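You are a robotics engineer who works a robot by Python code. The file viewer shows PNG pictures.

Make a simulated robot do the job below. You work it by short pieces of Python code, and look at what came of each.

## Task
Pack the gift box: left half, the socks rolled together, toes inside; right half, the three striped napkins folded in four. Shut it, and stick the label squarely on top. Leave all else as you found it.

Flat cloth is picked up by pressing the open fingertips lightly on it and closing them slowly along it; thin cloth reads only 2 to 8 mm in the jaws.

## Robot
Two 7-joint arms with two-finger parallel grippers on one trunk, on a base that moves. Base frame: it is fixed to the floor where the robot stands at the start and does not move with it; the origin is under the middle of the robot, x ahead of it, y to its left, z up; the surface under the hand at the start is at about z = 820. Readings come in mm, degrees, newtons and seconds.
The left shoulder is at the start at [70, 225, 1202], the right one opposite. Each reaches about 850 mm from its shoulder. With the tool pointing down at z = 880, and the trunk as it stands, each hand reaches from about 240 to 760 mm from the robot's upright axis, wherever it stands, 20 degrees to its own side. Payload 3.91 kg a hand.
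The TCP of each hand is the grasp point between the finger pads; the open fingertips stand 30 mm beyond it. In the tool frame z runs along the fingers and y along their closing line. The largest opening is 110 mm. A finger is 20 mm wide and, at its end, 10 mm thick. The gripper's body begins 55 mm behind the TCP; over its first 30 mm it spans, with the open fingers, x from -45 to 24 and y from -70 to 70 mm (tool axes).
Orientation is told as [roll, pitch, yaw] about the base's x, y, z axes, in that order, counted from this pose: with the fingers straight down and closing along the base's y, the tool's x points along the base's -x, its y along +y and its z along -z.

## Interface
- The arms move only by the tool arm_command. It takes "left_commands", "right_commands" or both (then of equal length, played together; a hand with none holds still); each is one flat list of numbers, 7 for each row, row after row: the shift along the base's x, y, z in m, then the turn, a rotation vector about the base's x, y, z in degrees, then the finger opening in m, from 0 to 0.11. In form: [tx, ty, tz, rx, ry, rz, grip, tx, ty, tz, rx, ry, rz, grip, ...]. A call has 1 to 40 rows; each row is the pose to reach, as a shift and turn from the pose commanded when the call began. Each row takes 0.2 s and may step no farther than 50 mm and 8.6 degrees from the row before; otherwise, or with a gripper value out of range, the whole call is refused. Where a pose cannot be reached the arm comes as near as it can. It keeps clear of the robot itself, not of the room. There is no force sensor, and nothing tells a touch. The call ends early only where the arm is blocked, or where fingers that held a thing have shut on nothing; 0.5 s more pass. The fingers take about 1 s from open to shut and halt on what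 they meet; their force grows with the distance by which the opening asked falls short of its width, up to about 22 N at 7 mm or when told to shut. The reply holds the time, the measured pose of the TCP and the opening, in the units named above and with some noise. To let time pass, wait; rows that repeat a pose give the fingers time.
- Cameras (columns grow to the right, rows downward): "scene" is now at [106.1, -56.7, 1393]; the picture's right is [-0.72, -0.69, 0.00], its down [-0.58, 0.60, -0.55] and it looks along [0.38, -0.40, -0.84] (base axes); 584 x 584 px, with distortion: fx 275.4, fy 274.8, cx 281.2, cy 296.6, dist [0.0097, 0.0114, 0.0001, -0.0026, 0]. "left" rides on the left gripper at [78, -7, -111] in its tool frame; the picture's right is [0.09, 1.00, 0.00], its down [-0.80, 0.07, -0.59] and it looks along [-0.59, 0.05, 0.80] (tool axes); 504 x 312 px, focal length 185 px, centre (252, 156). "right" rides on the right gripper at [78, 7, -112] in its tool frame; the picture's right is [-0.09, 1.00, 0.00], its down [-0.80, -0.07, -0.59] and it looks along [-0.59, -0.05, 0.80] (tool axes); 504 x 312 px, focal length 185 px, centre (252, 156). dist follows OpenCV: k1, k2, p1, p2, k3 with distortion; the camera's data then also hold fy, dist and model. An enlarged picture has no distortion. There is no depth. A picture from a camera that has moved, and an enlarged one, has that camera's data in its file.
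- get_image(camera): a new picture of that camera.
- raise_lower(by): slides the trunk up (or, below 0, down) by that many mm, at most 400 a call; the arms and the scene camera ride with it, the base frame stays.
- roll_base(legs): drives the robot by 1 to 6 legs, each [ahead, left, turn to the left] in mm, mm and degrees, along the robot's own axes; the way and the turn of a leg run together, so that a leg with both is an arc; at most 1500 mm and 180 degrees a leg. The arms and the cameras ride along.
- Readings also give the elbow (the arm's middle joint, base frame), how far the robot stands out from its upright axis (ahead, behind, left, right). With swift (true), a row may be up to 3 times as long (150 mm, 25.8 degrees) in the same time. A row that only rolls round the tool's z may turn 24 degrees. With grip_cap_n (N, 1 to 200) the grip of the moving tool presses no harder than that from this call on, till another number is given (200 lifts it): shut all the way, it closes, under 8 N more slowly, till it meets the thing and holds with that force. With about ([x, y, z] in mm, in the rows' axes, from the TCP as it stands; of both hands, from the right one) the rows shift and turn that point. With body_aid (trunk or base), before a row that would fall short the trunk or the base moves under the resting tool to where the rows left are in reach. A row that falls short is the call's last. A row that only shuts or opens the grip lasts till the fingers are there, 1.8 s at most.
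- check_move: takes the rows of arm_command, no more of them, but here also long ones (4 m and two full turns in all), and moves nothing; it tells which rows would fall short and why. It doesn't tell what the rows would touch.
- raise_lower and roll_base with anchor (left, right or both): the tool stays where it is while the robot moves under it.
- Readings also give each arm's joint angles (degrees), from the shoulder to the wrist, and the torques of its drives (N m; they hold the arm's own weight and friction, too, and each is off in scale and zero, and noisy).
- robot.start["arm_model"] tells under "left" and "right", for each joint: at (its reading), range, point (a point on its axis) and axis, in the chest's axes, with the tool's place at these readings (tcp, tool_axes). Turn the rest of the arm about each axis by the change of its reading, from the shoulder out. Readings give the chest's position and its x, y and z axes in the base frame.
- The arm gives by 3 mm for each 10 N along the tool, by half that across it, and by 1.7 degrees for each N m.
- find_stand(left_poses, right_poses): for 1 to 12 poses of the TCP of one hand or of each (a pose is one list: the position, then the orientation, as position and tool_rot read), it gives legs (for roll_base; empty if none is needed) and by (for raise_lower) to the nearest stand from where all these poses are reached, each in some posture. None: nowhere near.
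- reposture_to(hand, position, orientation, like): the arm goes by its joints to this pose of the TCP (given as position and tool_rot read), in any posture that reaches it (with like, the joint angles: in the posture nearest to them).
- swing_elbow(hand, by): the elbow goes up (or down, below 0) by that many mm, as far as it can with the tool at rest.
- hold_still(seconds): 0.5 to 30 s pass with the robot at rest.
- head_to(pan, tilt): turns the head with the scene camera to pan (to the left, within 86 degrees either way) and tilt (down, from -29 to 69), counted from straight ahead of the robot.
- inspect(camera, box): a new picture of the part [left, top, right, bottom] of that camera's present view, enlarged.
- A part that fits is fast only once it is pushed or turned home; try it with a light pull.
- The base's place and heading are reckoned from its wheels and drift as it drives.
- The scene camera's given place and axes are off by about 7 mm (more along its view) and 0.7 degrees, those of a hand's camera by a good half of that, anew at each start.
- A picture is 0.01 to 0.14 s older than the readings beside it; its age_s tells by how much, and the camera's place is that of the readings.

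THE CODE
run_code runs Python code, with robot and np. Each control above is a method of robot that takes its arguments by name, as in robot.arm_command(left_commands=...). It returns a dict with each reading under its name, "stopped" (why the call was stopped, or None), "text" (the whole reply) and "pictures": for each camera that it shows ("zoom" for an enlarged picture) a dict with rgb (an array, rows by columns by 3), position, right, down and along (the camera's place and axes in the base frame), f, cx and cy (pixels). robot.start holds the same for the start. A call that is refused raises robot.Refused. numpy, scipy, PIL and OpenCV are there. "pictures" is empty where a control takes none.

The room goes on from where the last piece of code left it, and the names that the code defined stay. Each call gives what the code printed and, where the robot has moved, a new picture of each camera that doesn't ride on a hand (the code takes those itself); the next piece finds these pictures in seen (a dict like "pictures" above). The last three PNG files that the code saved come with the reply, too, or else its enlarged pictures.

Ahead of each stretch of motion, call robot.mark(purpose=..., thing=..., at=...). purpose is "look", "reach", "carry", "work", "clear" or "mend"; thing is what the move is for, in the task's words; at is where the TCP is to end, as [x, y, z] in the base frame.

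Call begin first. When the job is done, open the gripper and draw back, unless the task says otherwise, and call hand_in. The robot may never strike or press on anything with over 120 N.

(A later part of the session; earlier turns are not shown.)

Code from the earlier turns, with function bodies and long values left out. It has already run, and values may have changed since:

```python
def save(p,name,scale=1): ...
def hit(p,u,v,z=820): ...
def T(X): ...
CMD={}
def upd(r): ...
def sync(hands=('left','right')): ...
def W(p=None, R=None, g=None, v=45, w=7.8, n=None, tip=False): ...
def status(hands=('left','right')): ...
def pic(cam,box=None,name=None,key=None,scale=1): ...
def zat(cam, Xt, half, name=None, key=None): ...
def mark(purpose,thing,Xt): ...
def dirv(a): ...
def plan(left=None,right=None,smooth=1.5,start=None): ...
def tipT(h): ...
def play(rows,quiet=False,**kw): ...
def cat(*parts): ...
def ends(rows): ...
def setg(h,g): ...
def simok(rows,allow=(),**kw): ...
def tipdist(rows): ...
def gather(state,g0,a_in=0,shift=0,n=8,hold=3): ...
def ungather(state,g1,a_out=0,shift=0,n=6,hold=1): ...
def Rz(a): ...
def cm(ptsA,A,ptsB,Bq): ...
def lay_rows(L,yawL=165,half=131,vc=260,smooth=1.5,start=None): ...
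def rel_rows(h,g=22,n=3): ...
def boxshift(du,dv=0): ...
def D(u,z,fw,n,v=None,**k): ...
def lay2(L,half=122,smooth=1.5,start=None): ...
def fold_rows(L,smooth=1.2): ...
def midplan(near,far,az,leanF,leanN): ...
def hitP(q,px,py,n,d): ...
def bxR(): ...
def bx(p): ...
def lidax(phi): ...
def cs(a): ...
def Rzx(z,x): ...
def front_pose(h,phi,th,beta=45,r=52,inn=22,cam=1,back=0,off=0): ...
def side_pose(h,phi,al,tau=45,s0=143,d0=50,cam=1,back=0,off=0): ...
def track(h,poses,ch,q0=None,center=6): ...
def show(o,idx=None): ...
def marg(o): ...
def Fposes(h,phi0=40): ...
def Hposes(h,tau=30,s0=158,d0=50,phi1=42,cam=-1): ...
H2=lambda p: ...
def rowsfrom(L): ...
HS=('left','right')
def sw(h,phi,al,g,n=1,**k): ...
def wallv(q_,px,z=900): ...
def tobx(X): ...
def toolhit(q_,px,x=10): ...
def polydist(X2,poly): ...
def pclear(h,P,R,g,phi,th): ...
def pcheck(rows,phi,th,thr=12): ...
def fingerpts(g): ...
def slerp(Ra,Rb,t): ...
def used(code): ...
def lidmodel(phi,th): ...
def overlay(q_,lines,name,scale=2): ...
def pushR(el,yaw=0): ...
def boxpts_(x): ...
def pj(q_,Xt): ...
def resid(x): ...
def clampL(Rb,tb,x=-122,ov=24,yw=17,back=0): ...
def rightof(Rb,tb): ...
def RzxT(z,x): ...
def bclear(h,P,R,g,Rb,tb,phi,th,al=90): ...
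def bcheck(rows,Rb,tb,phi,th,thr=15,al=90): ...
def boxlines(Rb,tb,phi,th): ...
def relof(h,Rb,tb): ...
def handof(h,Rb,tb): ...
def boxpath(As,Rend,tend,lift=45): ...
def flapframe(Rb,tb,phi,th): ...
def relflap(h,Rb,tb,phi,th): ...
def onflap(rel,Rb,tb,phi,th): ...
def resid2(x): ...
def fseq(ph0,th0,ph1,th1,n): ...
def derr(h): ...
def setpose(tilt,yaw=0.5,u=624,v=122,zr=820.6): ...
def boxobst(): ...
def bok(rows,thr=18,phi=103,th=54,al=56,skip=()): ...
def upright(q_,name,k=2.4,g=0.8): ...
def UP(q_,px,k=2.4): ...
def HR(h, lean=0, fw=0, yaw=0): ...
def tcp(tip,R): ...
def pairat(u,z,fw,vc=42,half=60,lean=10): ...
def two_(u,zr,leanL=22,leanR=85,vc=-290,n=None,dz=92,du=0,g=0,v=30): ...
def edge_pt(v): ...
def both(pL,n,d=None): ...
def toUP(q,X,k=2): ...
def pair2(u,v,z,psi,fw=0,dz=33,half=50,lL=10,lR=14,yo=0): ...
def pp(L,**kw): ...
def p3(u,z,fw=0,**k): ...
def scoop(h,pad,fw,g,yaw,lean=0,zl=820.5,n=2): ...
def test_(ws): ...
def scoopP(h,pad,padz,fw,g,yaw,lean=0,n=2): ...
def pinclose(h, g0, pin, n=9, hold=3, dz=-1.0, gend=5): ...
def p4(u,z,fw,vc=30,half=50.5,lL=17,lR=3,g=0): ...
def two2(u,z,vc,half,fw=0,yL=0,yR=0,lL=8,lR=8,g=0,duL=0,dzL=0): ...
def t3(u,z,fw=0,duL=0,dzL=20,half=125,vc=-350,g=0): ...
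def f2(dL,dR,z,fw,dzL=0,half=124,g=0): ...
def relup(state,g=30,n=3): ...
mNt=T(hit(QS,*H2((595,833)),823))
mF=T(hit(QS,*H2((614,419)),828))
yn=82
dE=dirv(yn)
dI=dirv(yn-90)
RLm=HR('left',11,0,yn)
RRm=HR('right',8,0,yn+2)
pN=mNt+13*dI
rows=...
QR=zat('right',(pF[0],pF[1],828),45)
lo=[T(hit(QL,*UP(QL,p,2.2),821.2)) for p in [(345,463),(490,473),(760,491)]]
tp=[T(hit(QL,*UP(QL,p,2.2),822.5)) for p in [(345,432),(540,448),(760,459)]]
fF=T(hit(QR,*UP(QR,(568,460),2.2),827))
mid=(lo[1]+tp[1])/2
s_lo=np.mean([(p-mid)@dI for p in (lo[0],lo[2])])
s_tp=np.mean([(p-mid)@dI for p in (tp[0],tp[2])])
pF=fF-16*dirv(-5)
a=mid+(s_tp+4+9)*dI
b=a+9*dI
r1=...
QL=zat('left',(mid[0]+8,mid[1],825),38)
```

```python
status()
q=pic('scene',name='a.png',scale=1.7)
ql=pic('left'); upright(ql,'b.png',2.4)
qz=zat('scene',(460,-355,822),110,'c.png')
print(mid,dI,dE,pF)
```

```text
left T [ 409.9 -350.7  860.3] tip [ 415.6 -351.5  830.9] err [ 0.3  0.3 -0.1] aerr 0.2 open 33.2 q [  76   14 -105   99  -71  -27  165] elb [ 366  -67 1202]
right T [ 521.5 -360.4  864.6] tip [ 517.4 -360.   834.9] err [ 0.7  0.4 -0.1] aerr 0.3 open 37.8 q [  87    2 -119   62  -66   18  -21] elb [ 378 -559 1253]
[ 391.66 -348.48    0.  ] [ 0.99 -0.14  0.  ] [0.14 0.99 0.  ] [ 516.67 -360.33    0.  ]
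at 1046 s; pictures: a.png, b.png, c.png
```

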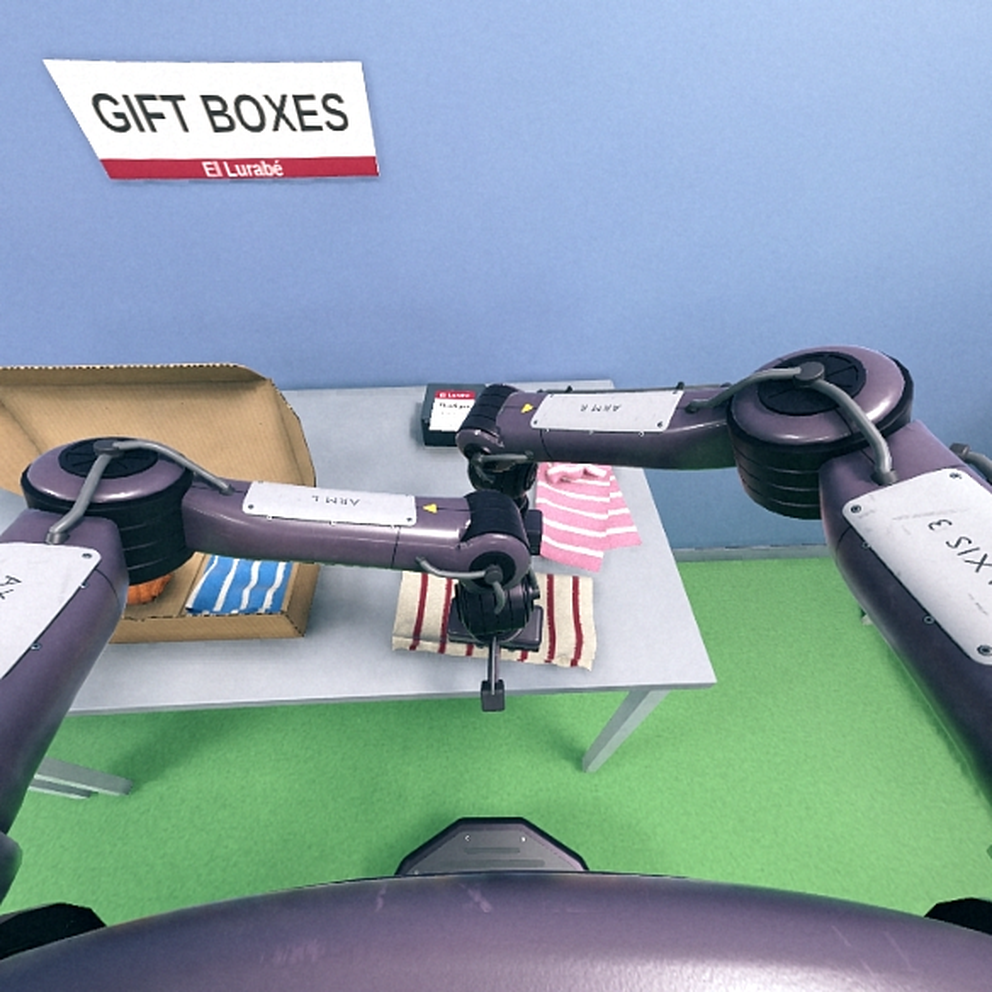

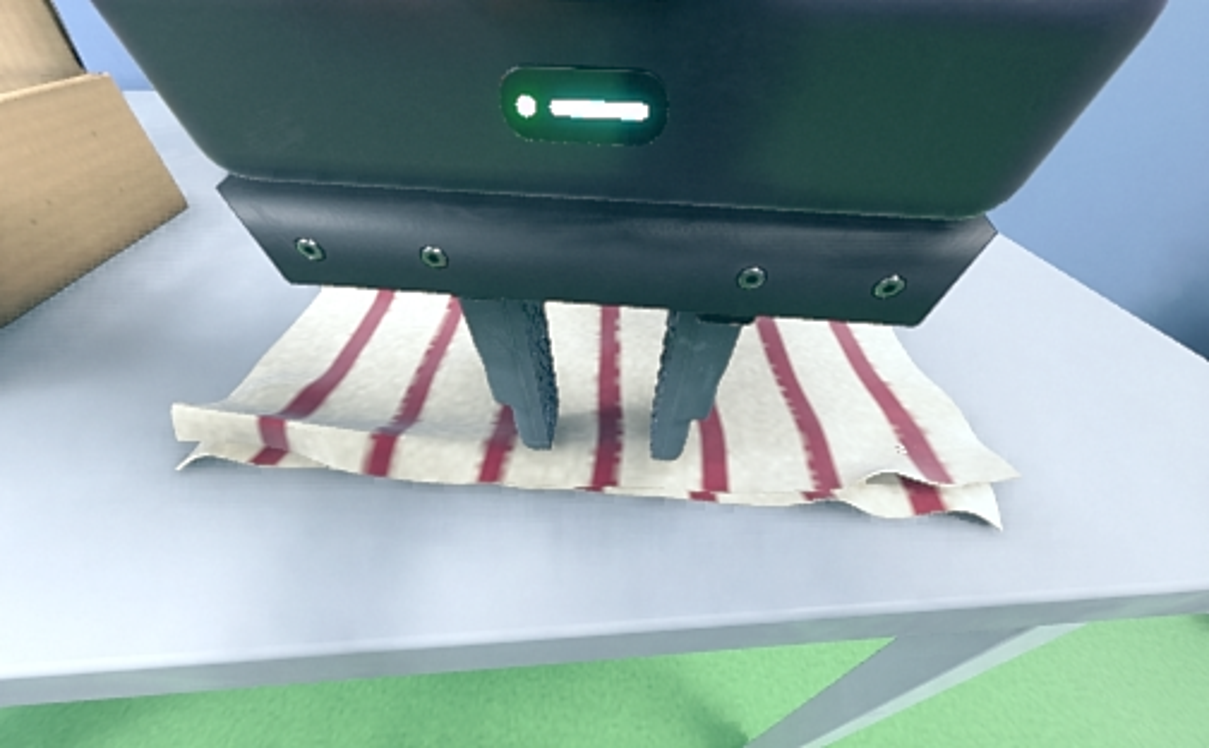

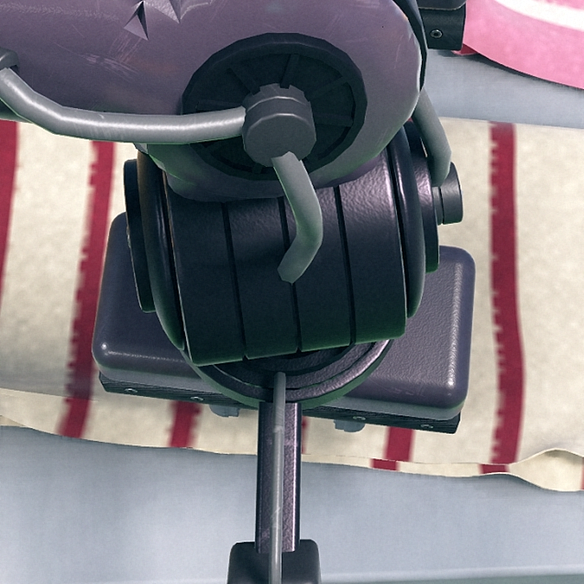

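```python
import linecache
ks=sorted([k for k in linecache.cache if k.startswith('code')],key=lambda k:int(k[4:]))
aL=tipT('left').copy(); aL[2]=0; aR=pF-7*dI; aR[2]=0
print(aL,aR,s_lo,s_tp)
mark('work','cream napkin',(aL[0]+6,aL[1],851))
r1=plan([W(aL+[0,0,827],RLm,34,tip=True,n=2),W(aL+[0,0,821.5],RLm,34,tip=True,n=2),W(n=1),W(aL+11*dI+[0,0,821.5],RLm,34,tip=True,n=4),W(n=1)],
        [W(aR+[0,0,829],RRm,38,tip=True,n=2),W(aR+[0,0,821.2],RRm,38,tip=True,n=2),W(n=1),W(aR+11*dI+[0,0,821.2],RRm,38,tip=True,n=4),W(n=1)],smooth=0.4)
print(tipdist(r1)); simok(r1,allow=('table',)); play(r1)
QL=zat('left',(mid[0]+8,mid[1],825),38); upright(QL,'l1.png',k=2.2)
QR=zat('right',(pF[0]+8,pF[1],825),38); upright(QR,'r1.png',k=2.2)
```

```text
[ 415.23 -351.79    0.  ] [ 509.74 -359.35    0.  ] -1.1658654578574361 1.7937576441377532
[99, 96, 95, 95, 95, 95, 95, 95, 95, 95, 95]
left rows 11 ikerr 0.0 qmin [  68   14 -102   93  -75  -33  158] qmax [ 74  14 -96  97 -73 -28 164] 
   near {('finger', 'table'): (2, 10)}
right rows 11 ikerr 0.0 qmin [  82    1 -118   56  -69   14  -27] qmax [  86    3 -115   61  -66   17  -23] 
   near {('finger', 'table'): (2, 10)}
t 1048.8 rows 11
left T [ 419.5 -352.1  853.3] tip [ 425.2 -352.9  823.9] err [-1.   0.4  2.4] aerr 0.1 open 33.2 q [  75   13 -105   96  -70  -27  163] elb [ 364  -69 1198]
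right T [ 524.1 -360.5  852.3] tip [ 520.1 -360.2  822.6] err [-0.6  0.8  1.4] aerr 0.2 open 37.8 q [  86    0 -120   58  -65   18  -23] elb [ 377 -552 1244]
at 1049 s; pictures: scene, l1.png, r1.png
```

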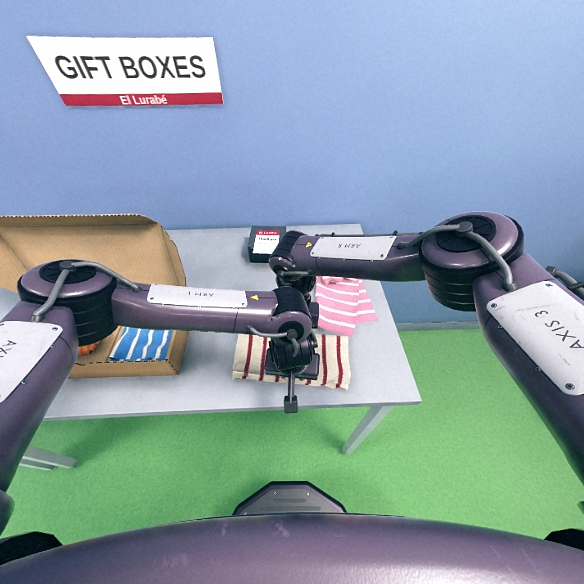

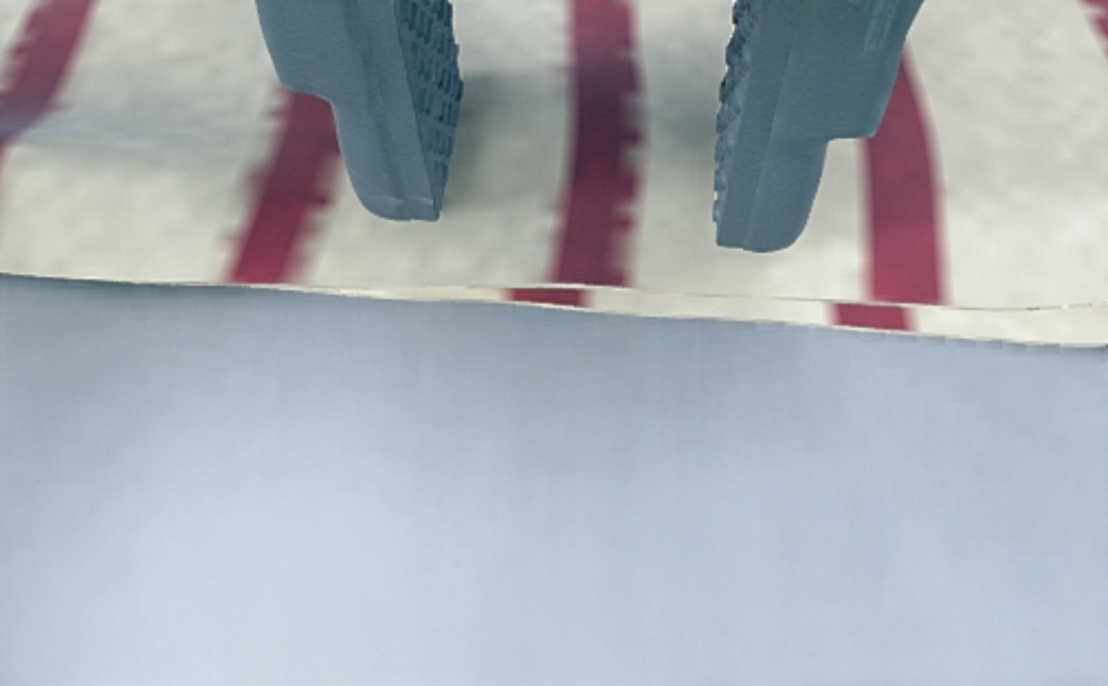

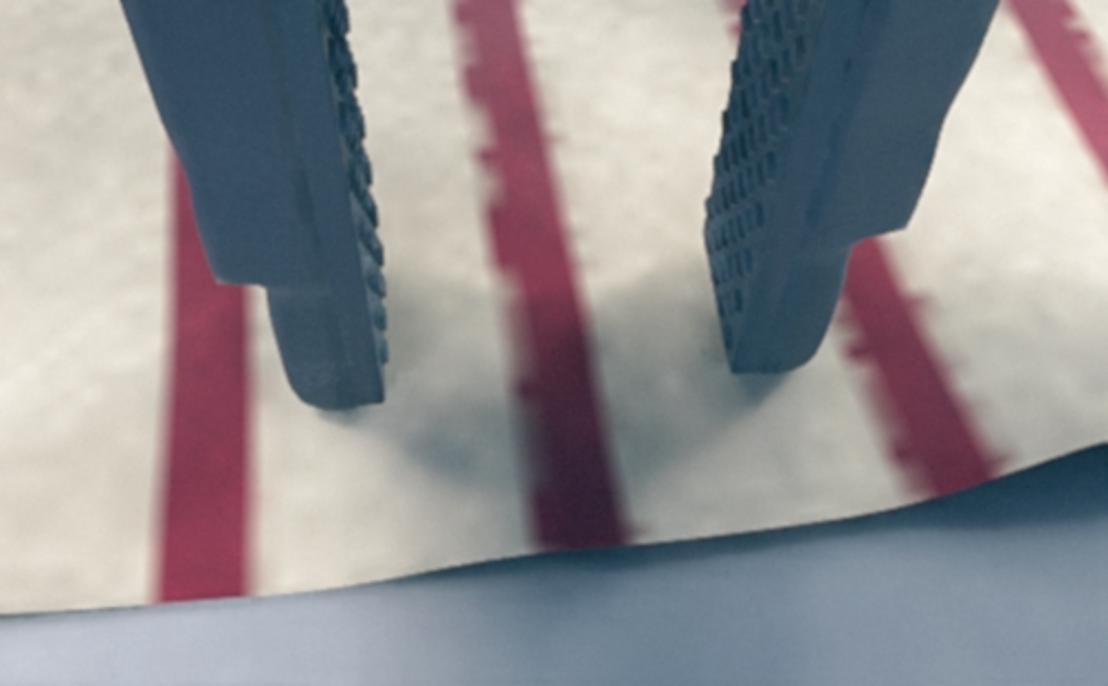

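```python
lo=[T(hit(QL,*UP(QL,p,2.2),821.2)) for p in [(400,298),(548,304),(760,323),(875,331)]]; tp=[T(hit(QL,*UP(QL,p,2.2),823)) for p in [(400,286),(590,286),(760,296),(888,303)]]
print(np.round([(p-mid)@dI for p in lo],1),np.round([(p-mid)@dI for p in tp],1))
print(np.round([(p-mid)@dE for p in lo],1),np.round([(p-mid)@dE for p in tp],1))
import re
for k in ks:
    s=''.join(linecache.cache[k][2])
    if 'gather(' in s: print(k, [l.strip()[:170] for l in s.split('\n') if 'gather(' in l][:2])
```

```text
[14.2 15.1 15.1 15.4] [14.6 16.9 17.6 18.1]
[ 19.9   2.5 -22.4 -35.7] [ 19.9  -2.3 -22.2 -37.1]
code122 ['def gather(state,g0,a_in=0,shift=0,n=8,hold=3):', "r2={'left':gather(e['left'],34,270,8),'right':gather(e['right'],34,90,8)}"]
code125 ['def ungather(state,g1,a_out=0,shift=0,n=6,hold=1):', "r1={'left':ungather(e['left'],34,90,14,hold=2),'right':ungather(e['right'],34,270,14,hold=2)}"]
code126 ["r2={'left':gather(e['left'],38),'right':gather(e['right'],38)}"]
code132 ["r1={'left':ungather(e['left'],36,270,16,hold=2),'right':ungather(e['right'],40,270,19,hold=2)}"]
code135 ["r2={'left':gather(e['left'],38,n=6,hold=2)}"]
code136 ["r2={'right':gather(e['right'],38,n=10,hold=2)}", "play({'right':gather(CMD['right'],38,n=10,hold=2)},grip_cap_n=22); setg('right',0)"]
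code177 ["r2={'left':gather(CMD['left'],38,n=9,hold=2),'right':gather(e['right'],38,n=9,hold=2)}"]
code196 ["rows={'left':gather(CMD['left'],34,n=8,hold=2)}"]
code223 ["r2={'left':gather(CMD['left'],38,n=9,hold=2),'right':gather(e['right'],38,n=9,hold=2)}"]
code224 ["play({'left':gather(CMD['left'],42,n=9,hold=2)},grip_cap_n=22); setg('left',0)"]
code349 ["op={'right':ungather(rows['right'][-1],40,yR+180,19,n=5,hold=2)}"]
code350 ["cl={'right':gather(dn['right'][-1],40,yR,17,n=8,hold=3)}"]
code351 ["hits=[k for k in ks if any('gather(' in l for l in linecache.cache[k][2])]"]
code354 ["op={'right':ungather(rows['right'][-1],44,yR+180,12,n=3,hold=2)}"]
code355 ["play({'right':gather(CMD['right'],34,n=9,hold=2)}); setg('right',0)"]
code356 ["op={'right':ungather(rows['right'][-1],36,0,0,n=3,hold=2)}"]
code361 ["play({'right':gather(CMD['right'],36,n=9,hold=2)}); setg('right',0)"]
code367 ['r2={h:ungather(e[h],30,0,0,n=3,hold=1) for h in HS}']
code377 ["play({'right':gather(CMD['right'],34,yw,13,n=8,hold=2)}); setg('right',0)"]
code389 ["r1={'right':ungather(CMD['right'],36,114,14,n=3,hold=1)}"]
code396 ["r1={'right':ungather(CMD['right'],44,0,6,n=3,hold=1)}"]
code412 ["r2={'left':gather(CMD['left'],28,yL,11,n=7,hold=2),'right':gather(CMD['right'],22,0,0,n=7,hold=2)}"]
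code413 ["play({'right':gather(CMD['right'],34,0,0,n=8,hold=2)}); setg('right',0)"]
at 1049 s; pictures: none, as the robot has not moved
```

```python
r2={'left':gather(CMD['left'],34,n=9,hold=2),'right':gather(CMD['right'],38,n=9,hold=2)}
mark('reach','cream napkin',(472,-356,852))
play(r2,grip_cap_n=22); setg('left',0); setg('right',0)
QL=zat('left',(mid[0]+22,mid[1],828),38); upright(QL,'l1.png',k=2.2)
QR=zat('right',(pF[0]+8,pF[1],828),38); upright(QR,'r1.png',k=2.2)
q=pic('left'); upright(q,'l2.png')
```

```text
t 1053.0 rows 11
left T [ 420.6 -352.8  853.4] tip [ 426.3 -353.7  824. ] err [ 0.1 -0.3  2.5] aerr 0.3 open 8.1 q [  75   13 -105   95  -70  -27  163] elb [ 364  -69 1198]
right T [ 525.3 -360.6  852.3] tip [ 521.2 -360.3  822.6] err [0.5 0.7 1.4] aerr 0.4 open 1.9 q [  85    0 -120   58  -65   18  -23] elb [ 377 -552 1244]
at 1053 s; pictures: scene, l1.png, r1.png, l2.png
```

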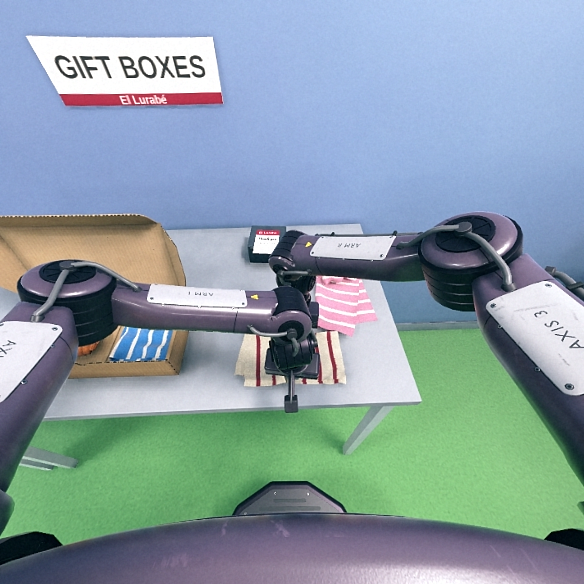

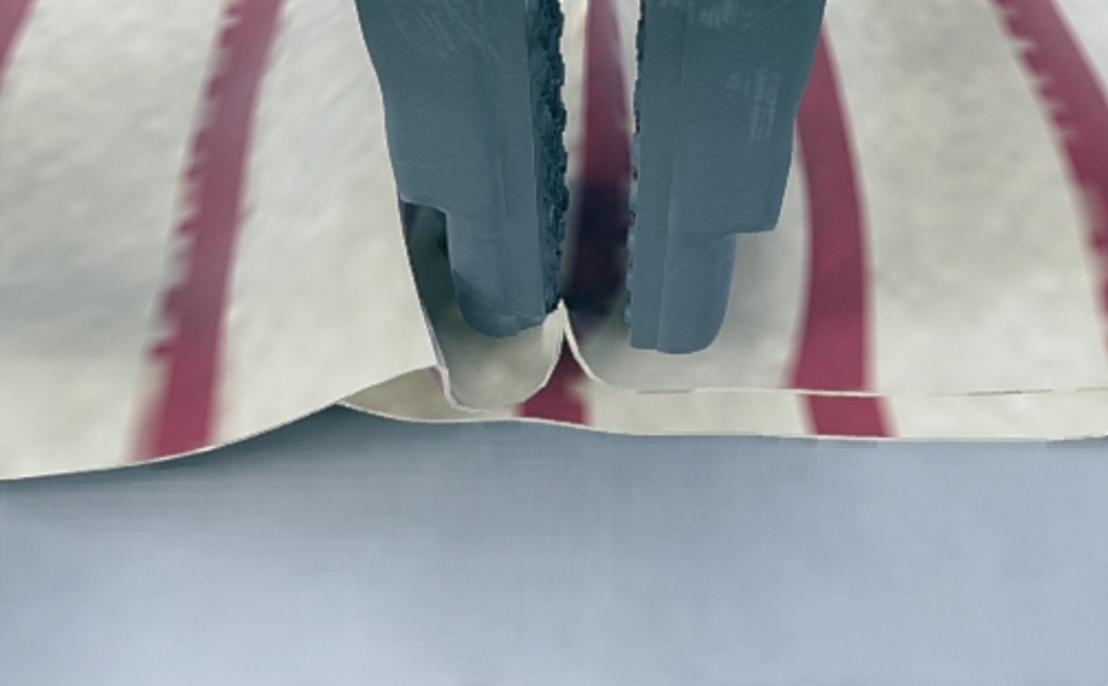

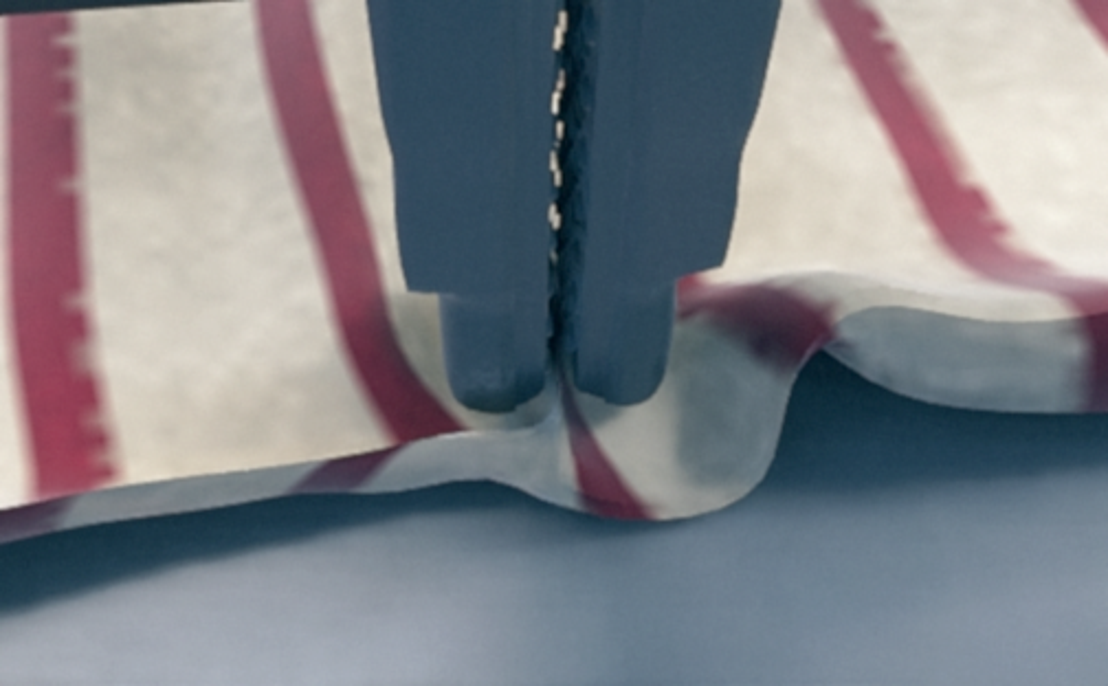

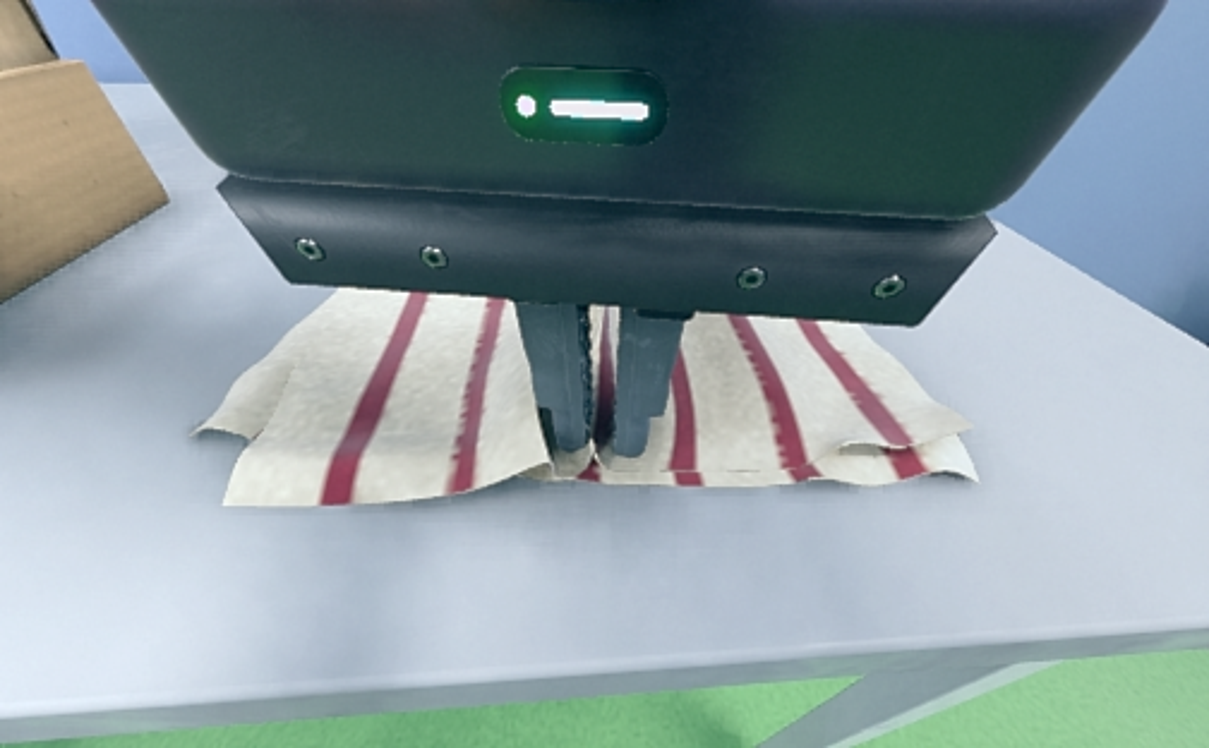

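```python
r=upd(robot.hold_still(seconds=0.5)) if False else None
Q2=zat('left',(mid[0]+22,mid[1]-1,826),20); upright(Q2,'l1.png',k=2.2)
for nm,pts,z in (('lo',[(555,420),(847,437),(340,405)],821.5),('tp',[(175,455),(830,392),(440,365)],823)):
    P_=[T(hit(QL,*UP(QL,p,2.2),z)) for p in pts]; print(nm,np.round([((p-mid)@dI,(p-mid)@dE) for p in P_],1).tolist())
q=zat('scene',(470,-350,830),190); save(q,'s1.png',2)
```

```text
lo [[16.0, 2.1], [17.2, -30.2], [15.4, 26.1]]
tp [[6.3, 41.6], [21.9, -28.3], [20.8, 15.8]]
at 1053 s; pictures: l1.png, s1.png
```

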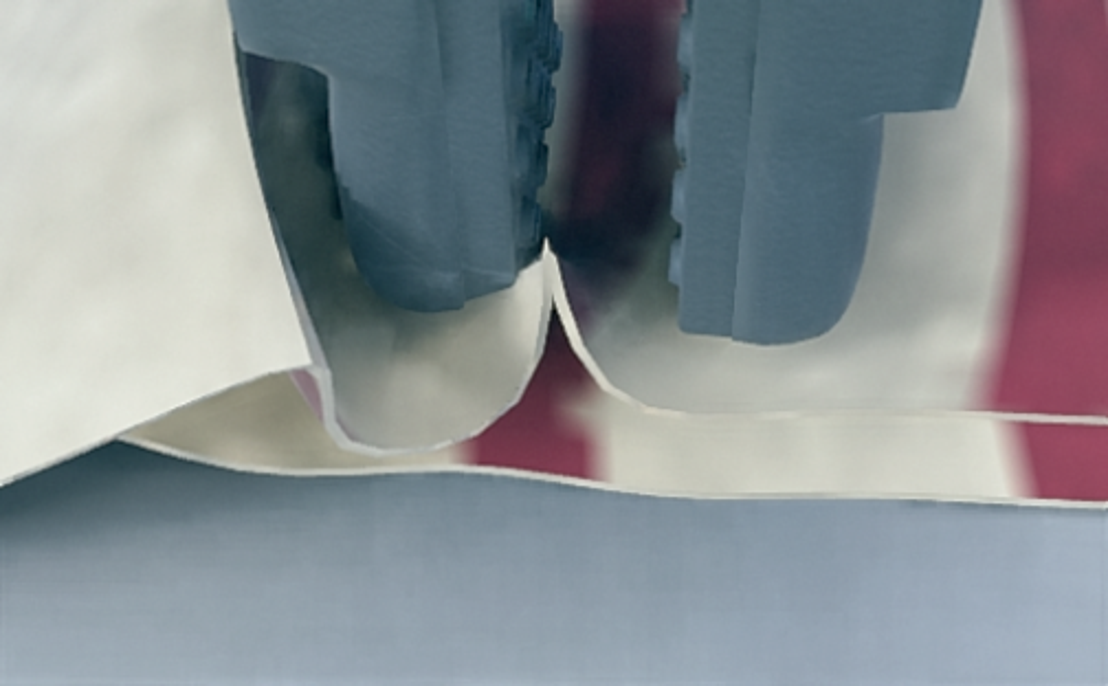

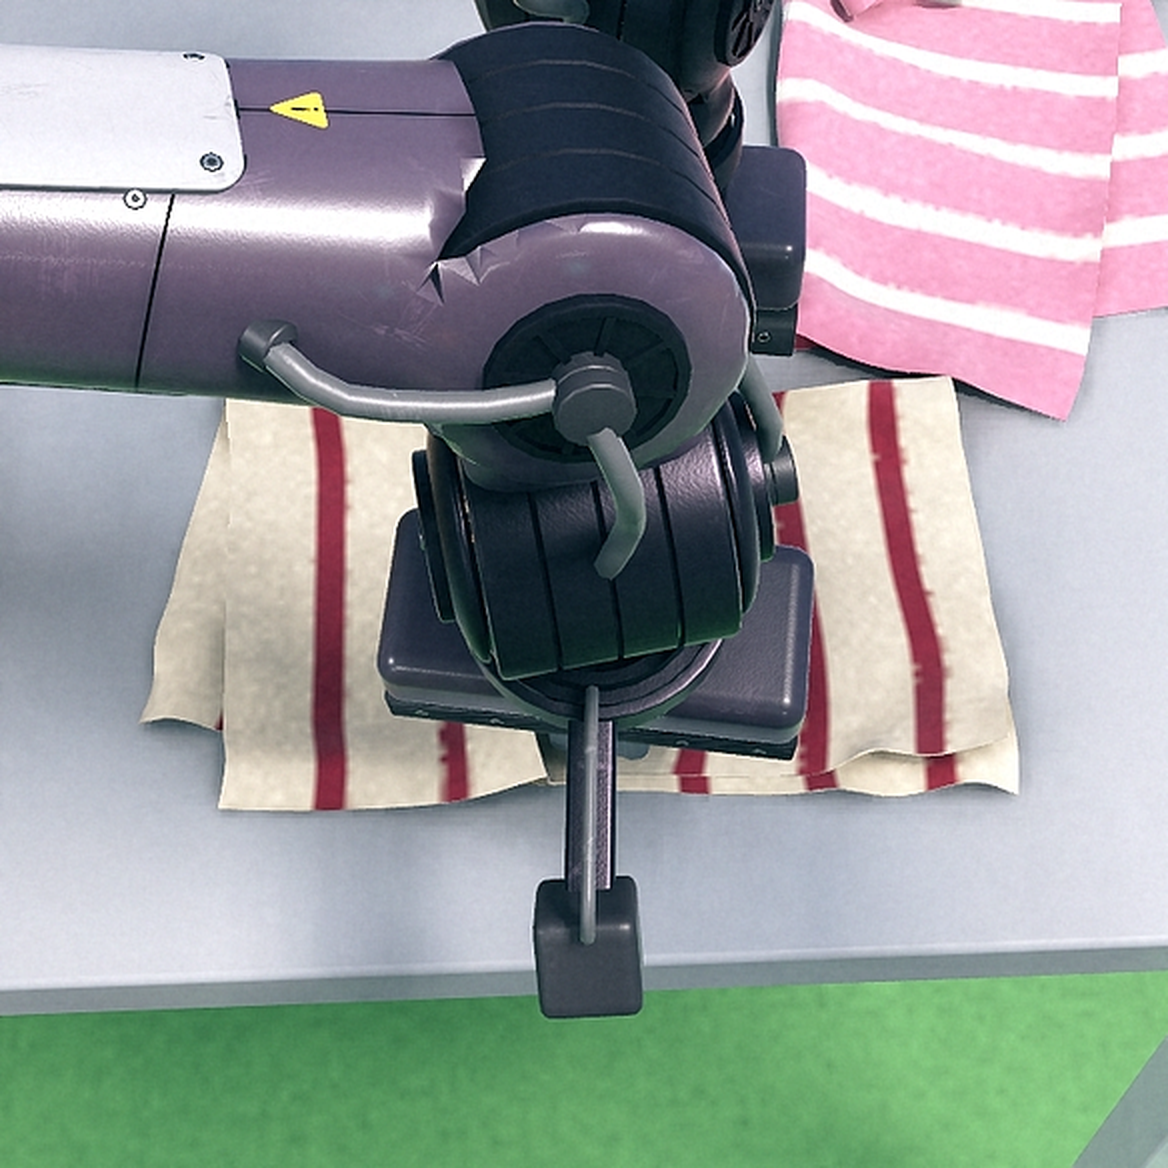

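```python
aL=tipT('left').copy(); aL[2]=0; aR=tipT('right').copy(); aR[2]=0
mark('mend','cream napkin',(aL[0]+3,aL[1],853))
r1=plan([W(aL+[0,0,829],RLm,0,tip=True,n=2),W(aL+9*dI+[0,0,829],RLm,0,tip=True,n=2),W(aL+9*dI+[0,0,823.0],RLm,0,tip=True,n=2)],
        [W(aR+[0,0,827],RRm,0,tip=True,n=2),W(aR+9*dI+[0,0,827],RRm,0,tip=True,n=2),W(aR+9*dI+[0,0,827],RRm,0,tip=True,n=2)],smooth=0.4)
e=ends(r1)
r2={'left':ungather(e['left'],38,82,3,n=6,hold=2),'right':[e['right']]*8}
e=ends(r2)
b=mid+30*dI+1*dE
r3=plan([W(aL+9*dI+3*dE+[0,0,831],RLm,38,tip=True,n=2),W(b+[0,0,831],RLm,38,tip=True,n=2)],[W(n=4)],start=e,smooth=0.4)
rows=cat(r1,r2,r3); simok(rows,allow=('table',)); play(rows)
QL=zat('left',(mid[0]+22,mid[1],828),38); upright(QL,'l1.png',k=2.2)
q=pic('left'); upright(q,'l2.png')
```

```text
left rows 22 ikerr 0.0 qmin [  68   13 -102   91  -76  -32  156] qmax [ 73  15 -96  95 -71 -28 161] 
   near {('finger', 'table'): (3, 6)}
right rows 22 ikerr 0.0 qmin [  83    0 -119   53  -69   16  -29] qmax [  85    1 -115   57  -66   18  -25] 
   near {('finger', 'table'): (4, 0)}
t 1063.0 rows 22
left T [ 415.9 -350.3  860.9] tip [ 421.5 -351.2  831.4] err [0.1 0.5 0.5] aerr 0.2 open 38.4 q [  76   14 -105   98  -71  -26  164] elb [ 365  -66 1203]
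right T [ 534.4 -361.9  856.8] tip [ 530.3 -361.6  827.1] err [0.7 0.7 0.1] aerr 0.3 open 1.9 q [  86    0 -120   56  -66   20  -24] elb [ 377 -548 1246]
at 1063 s; pictures: scene, l1.png, l2.png
```

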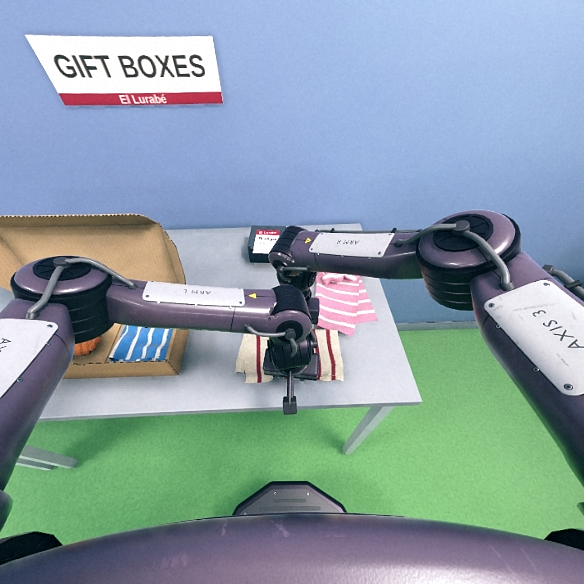

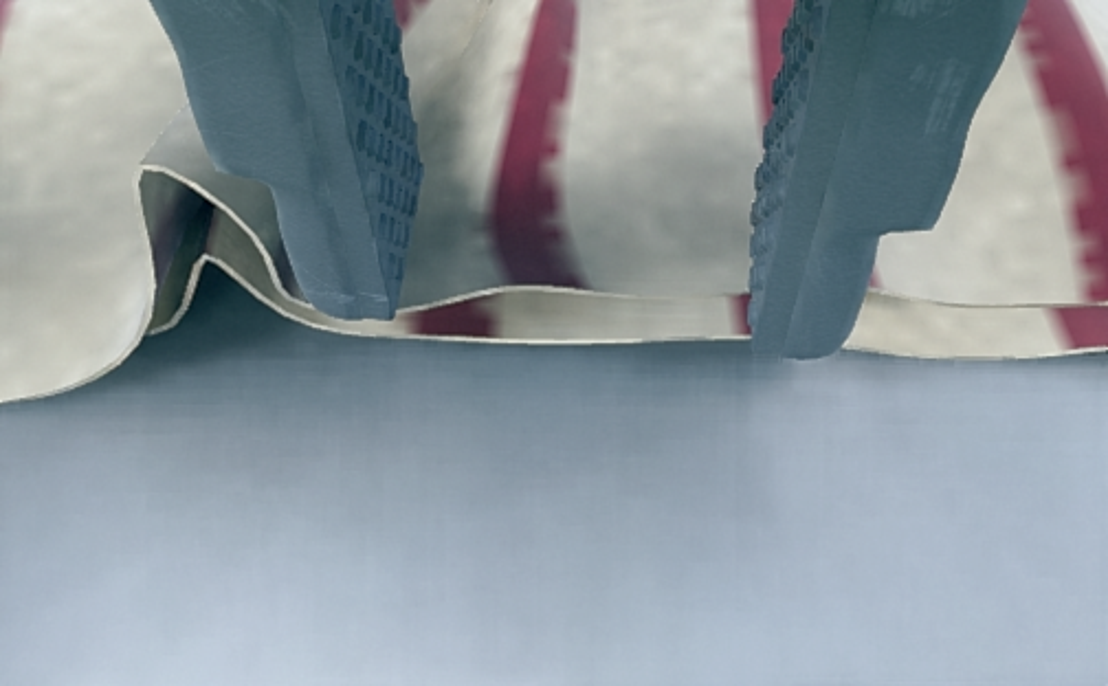

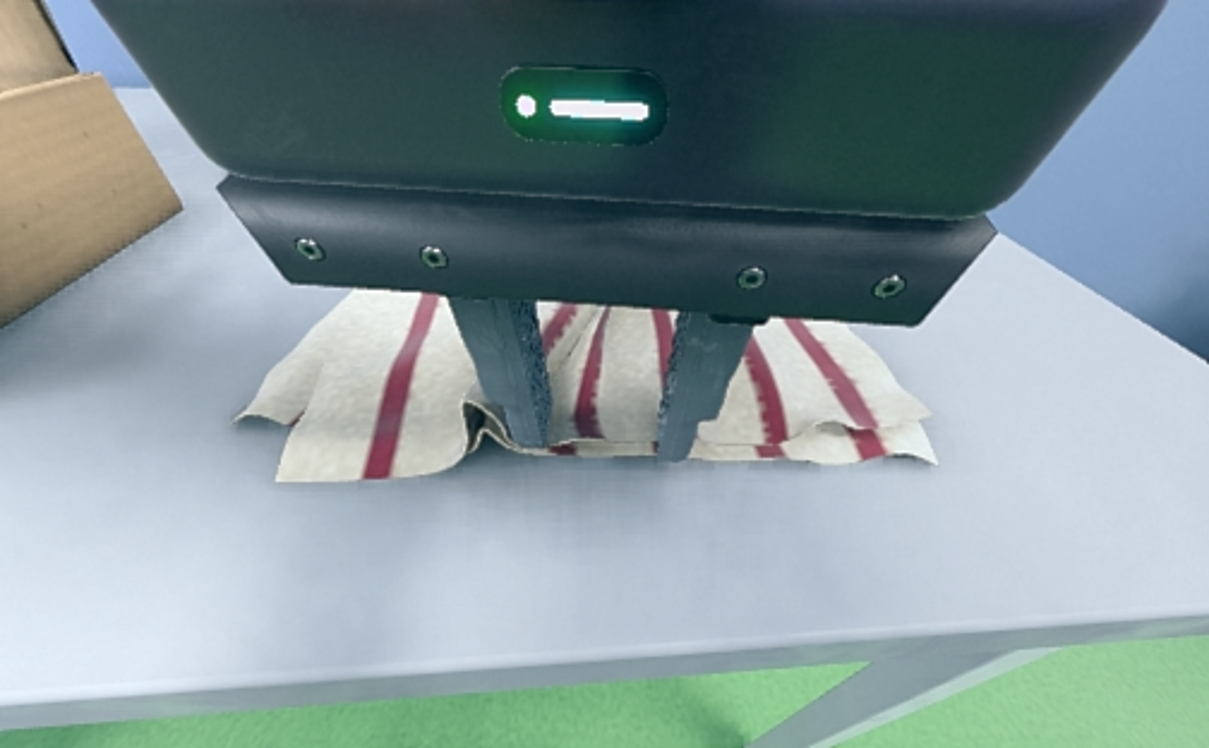

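```python
Q2=zat('left',(mid[0]+28,mid[1],826),26); upright(Q2,'l1.png',k=2.2)
for nm,pts,z in (('lo',[(330,331),(450,338),(600,343),(745,341),(900,355),(1080,350)],821.3),('tp',[(400,309),(540,286),(650,294),(745,295),(900,296),(1080,305)],823)):
    P_=[T(hit(QL,*UP(QL,p,2.2),z)) for p in pts]; print(nm,np.round([((p-mid)@dI,(p-mid)@dE) for p in P_],1).tolist())
P_=[T(hit(QL,*UP(QL,p,2.2),829.5)) for p in [(392,319),(755,357)]]; print('fing',np.round([((p-mid)@dI,(p-mid)@dE) for p in P_],1).tolist())
print((tipT('left')-mid)@dI,(tipT('left')-mid)@dE)
q=zat('scene',(470,-350,830),190); save(q,'s1.png',2)
QR=pic('right'); upright(QR,'r1.png')
```

```text
lo [[25.3, 29.9], [25.8, 15.8], [26.9, -1.7], [29.0, -18.5], [28.9, -36.6], [31.9, -57.8]]
tp [[28.0, 22.0], [33.2, 6.1], [33.4, -7.1], [34.5, -18.4], [36.3, -36.8], [37.3, -58.3]]
fing [[21.6, 21.3], [20.7, -18.8]]
30.000000000000124 0.9999999999999961
at 1063 s; pictures: l1.png, s1.png, r1.png
```

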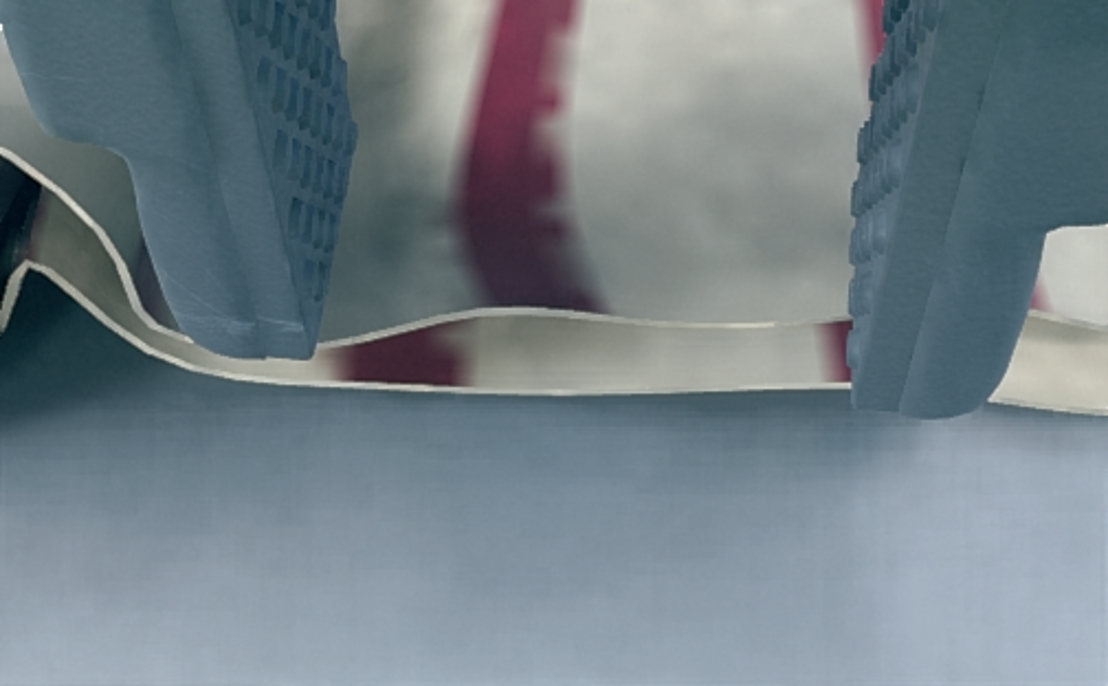

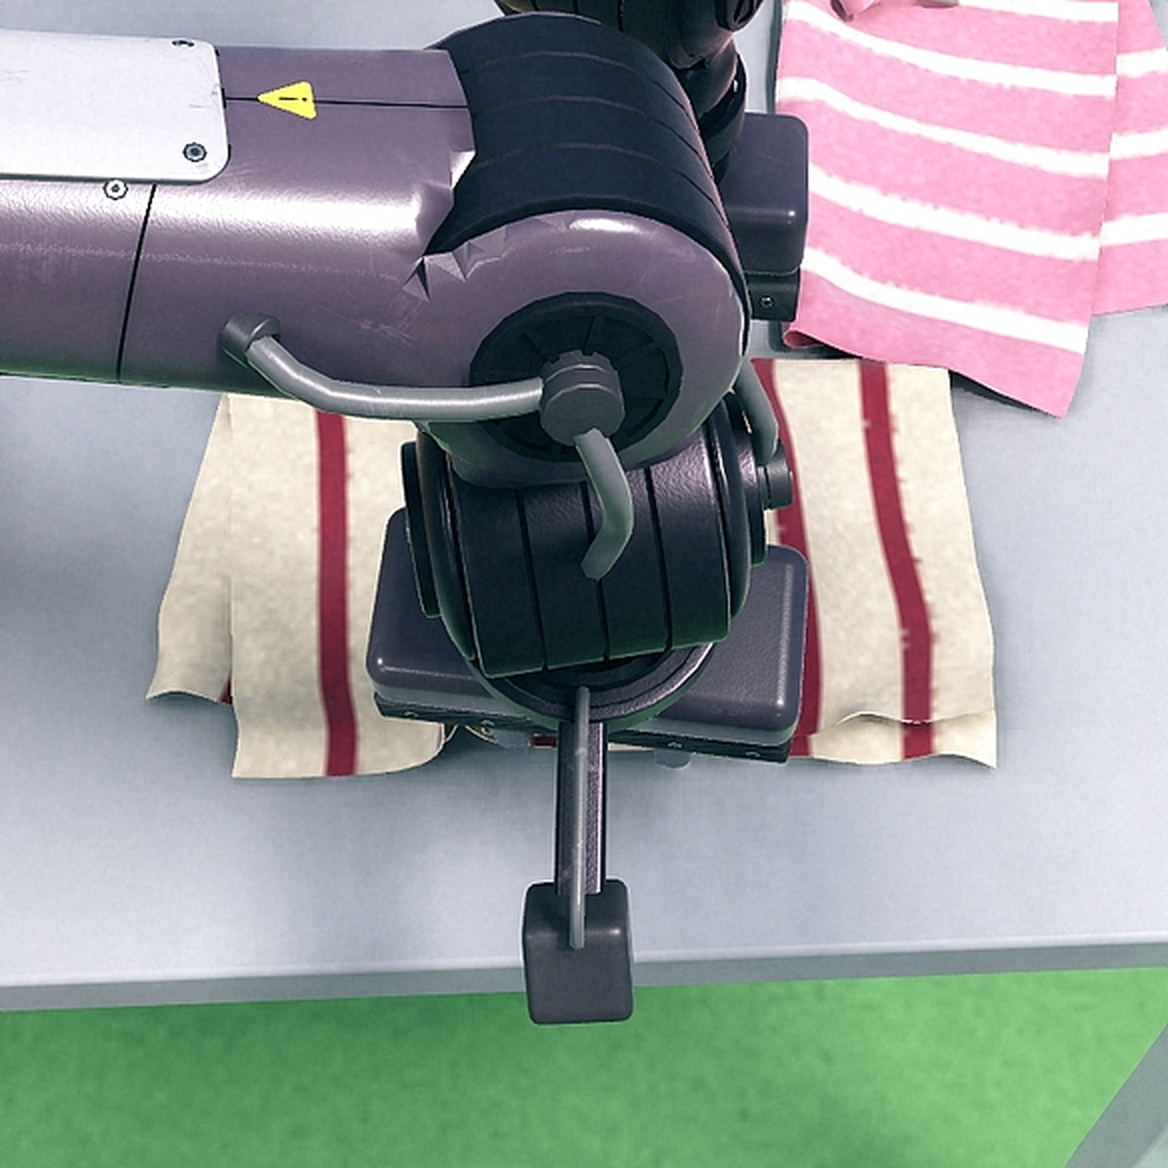

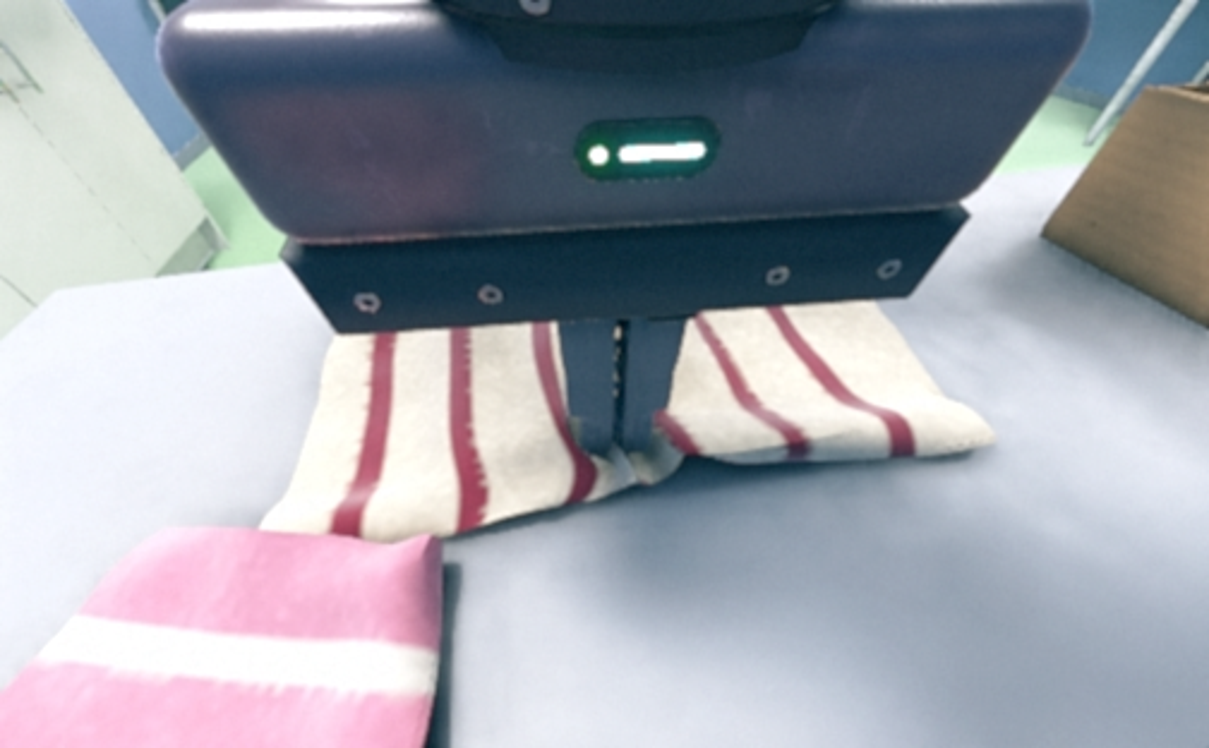

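```python
print([j['range'] for j in robot.start['arm_model']['left']['joints']] if 'joints' in robot.start['arm_model']['left'] else robot.start['arm_model']['left'].keys())
RL2=HR('left',15,0,85)
a=mid+39.3*dI-10*dE
mark('mend','cream napkin',(a[0]-8,a[1],851))
r1=plan([W(a+[0,0,831],RL2,20,tip=True,n=3),W(a+[0,0,821.9],RL2,20,tip=True,n=3)],None,smooth=0.4)
simok(r1,allow=('table',)); play(r1)
QL=zat('left',(a[0]-8,a[1],824),24); upright(QL,'l1.png',k=2.2)
```

```text
dict_keys(['at', 'range', 'point', 'axis', 'slides', 'tcp', 'tool_axes'])
left rows 7 ikerr 0.0 qmin [  65   12 -102   93  -76  -39  162] qmax [ 74  13 -94  96 -72 -29 165] 
   near {('finger', 'table'): (1, 6)}
t 1064.6 rows 7
left T [ 421.3 -362.6  853.1] tip [ 429.1 -363.2  824.1] err [-0.2  0.5  2.2] aerr 0.4 open 20.1 q [  75   11 -106   96  -70  -32  168] elb [ 366  -82 1196]
at 1065 s; pictures: scene, l1.png
```

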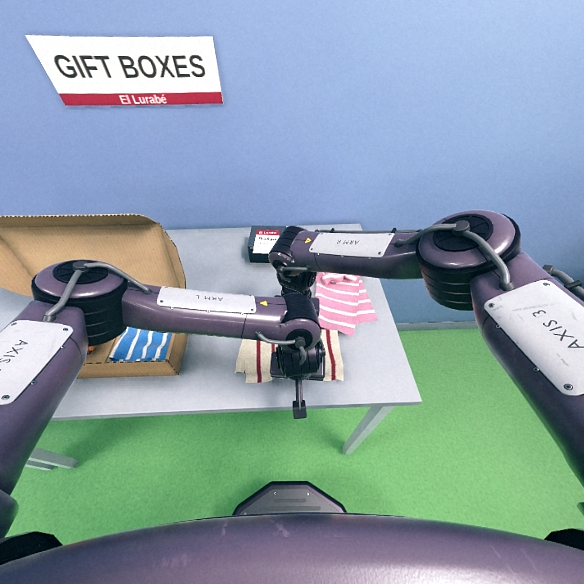

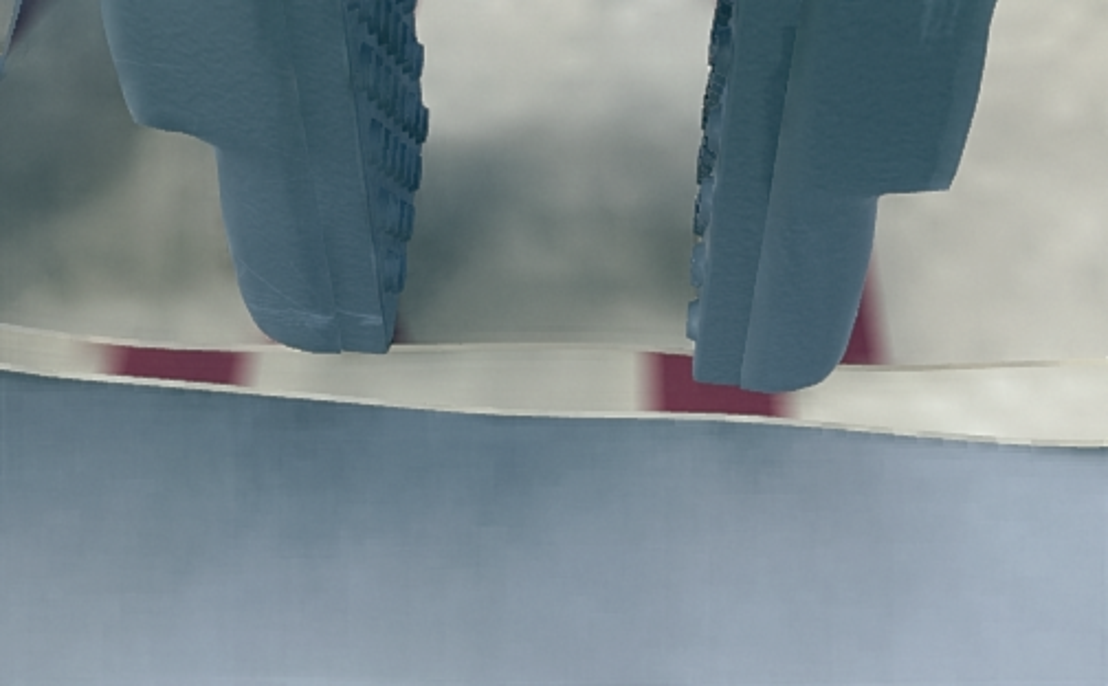

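```python
b=a-11*dI-3*dE
r1=plan([W(b+[0,0,822.6],RL2,20,tip=True,n=5)],None,smooth=0.4)
mark('mend','cream napkin',(b[0]-8,b[1],851))
play(r1); status(['right'])
QL=zat('left',(b[0]-6,b[1],824),34); upright(QL,'l1.png',k=2.2)
print(robot.start['arm_model']['left']['range'])
```

```text
t 1066.1 rows 6
left T [ 411.1 -364.5  853. ] tip [ 419.  -365.1  824.1] err [0.9 0.1 1.4] aerr 0.5 open 20.1 q [  75   10 -106   97  -71  -33  170] elb [ 365  -83 1193]
right T [ 534.3 -362.1  856.8] tip [ 530.2 -361.7  827.1] err [0.6 0.5 0.1] aerr 0.3 open 1.9 q [  86    0 -120   56  -66   20  -24] elb [ 377 -548 1246]
[[-66.0, 170.0], [-23.0, 147.0], [-147.0, 147.0], [2.0, 144.0], [-84.0, 84.0], [-115.0, 115.0], [-172.0, 172.0]]
at 1066 s; pictures: scene, l1.png
```

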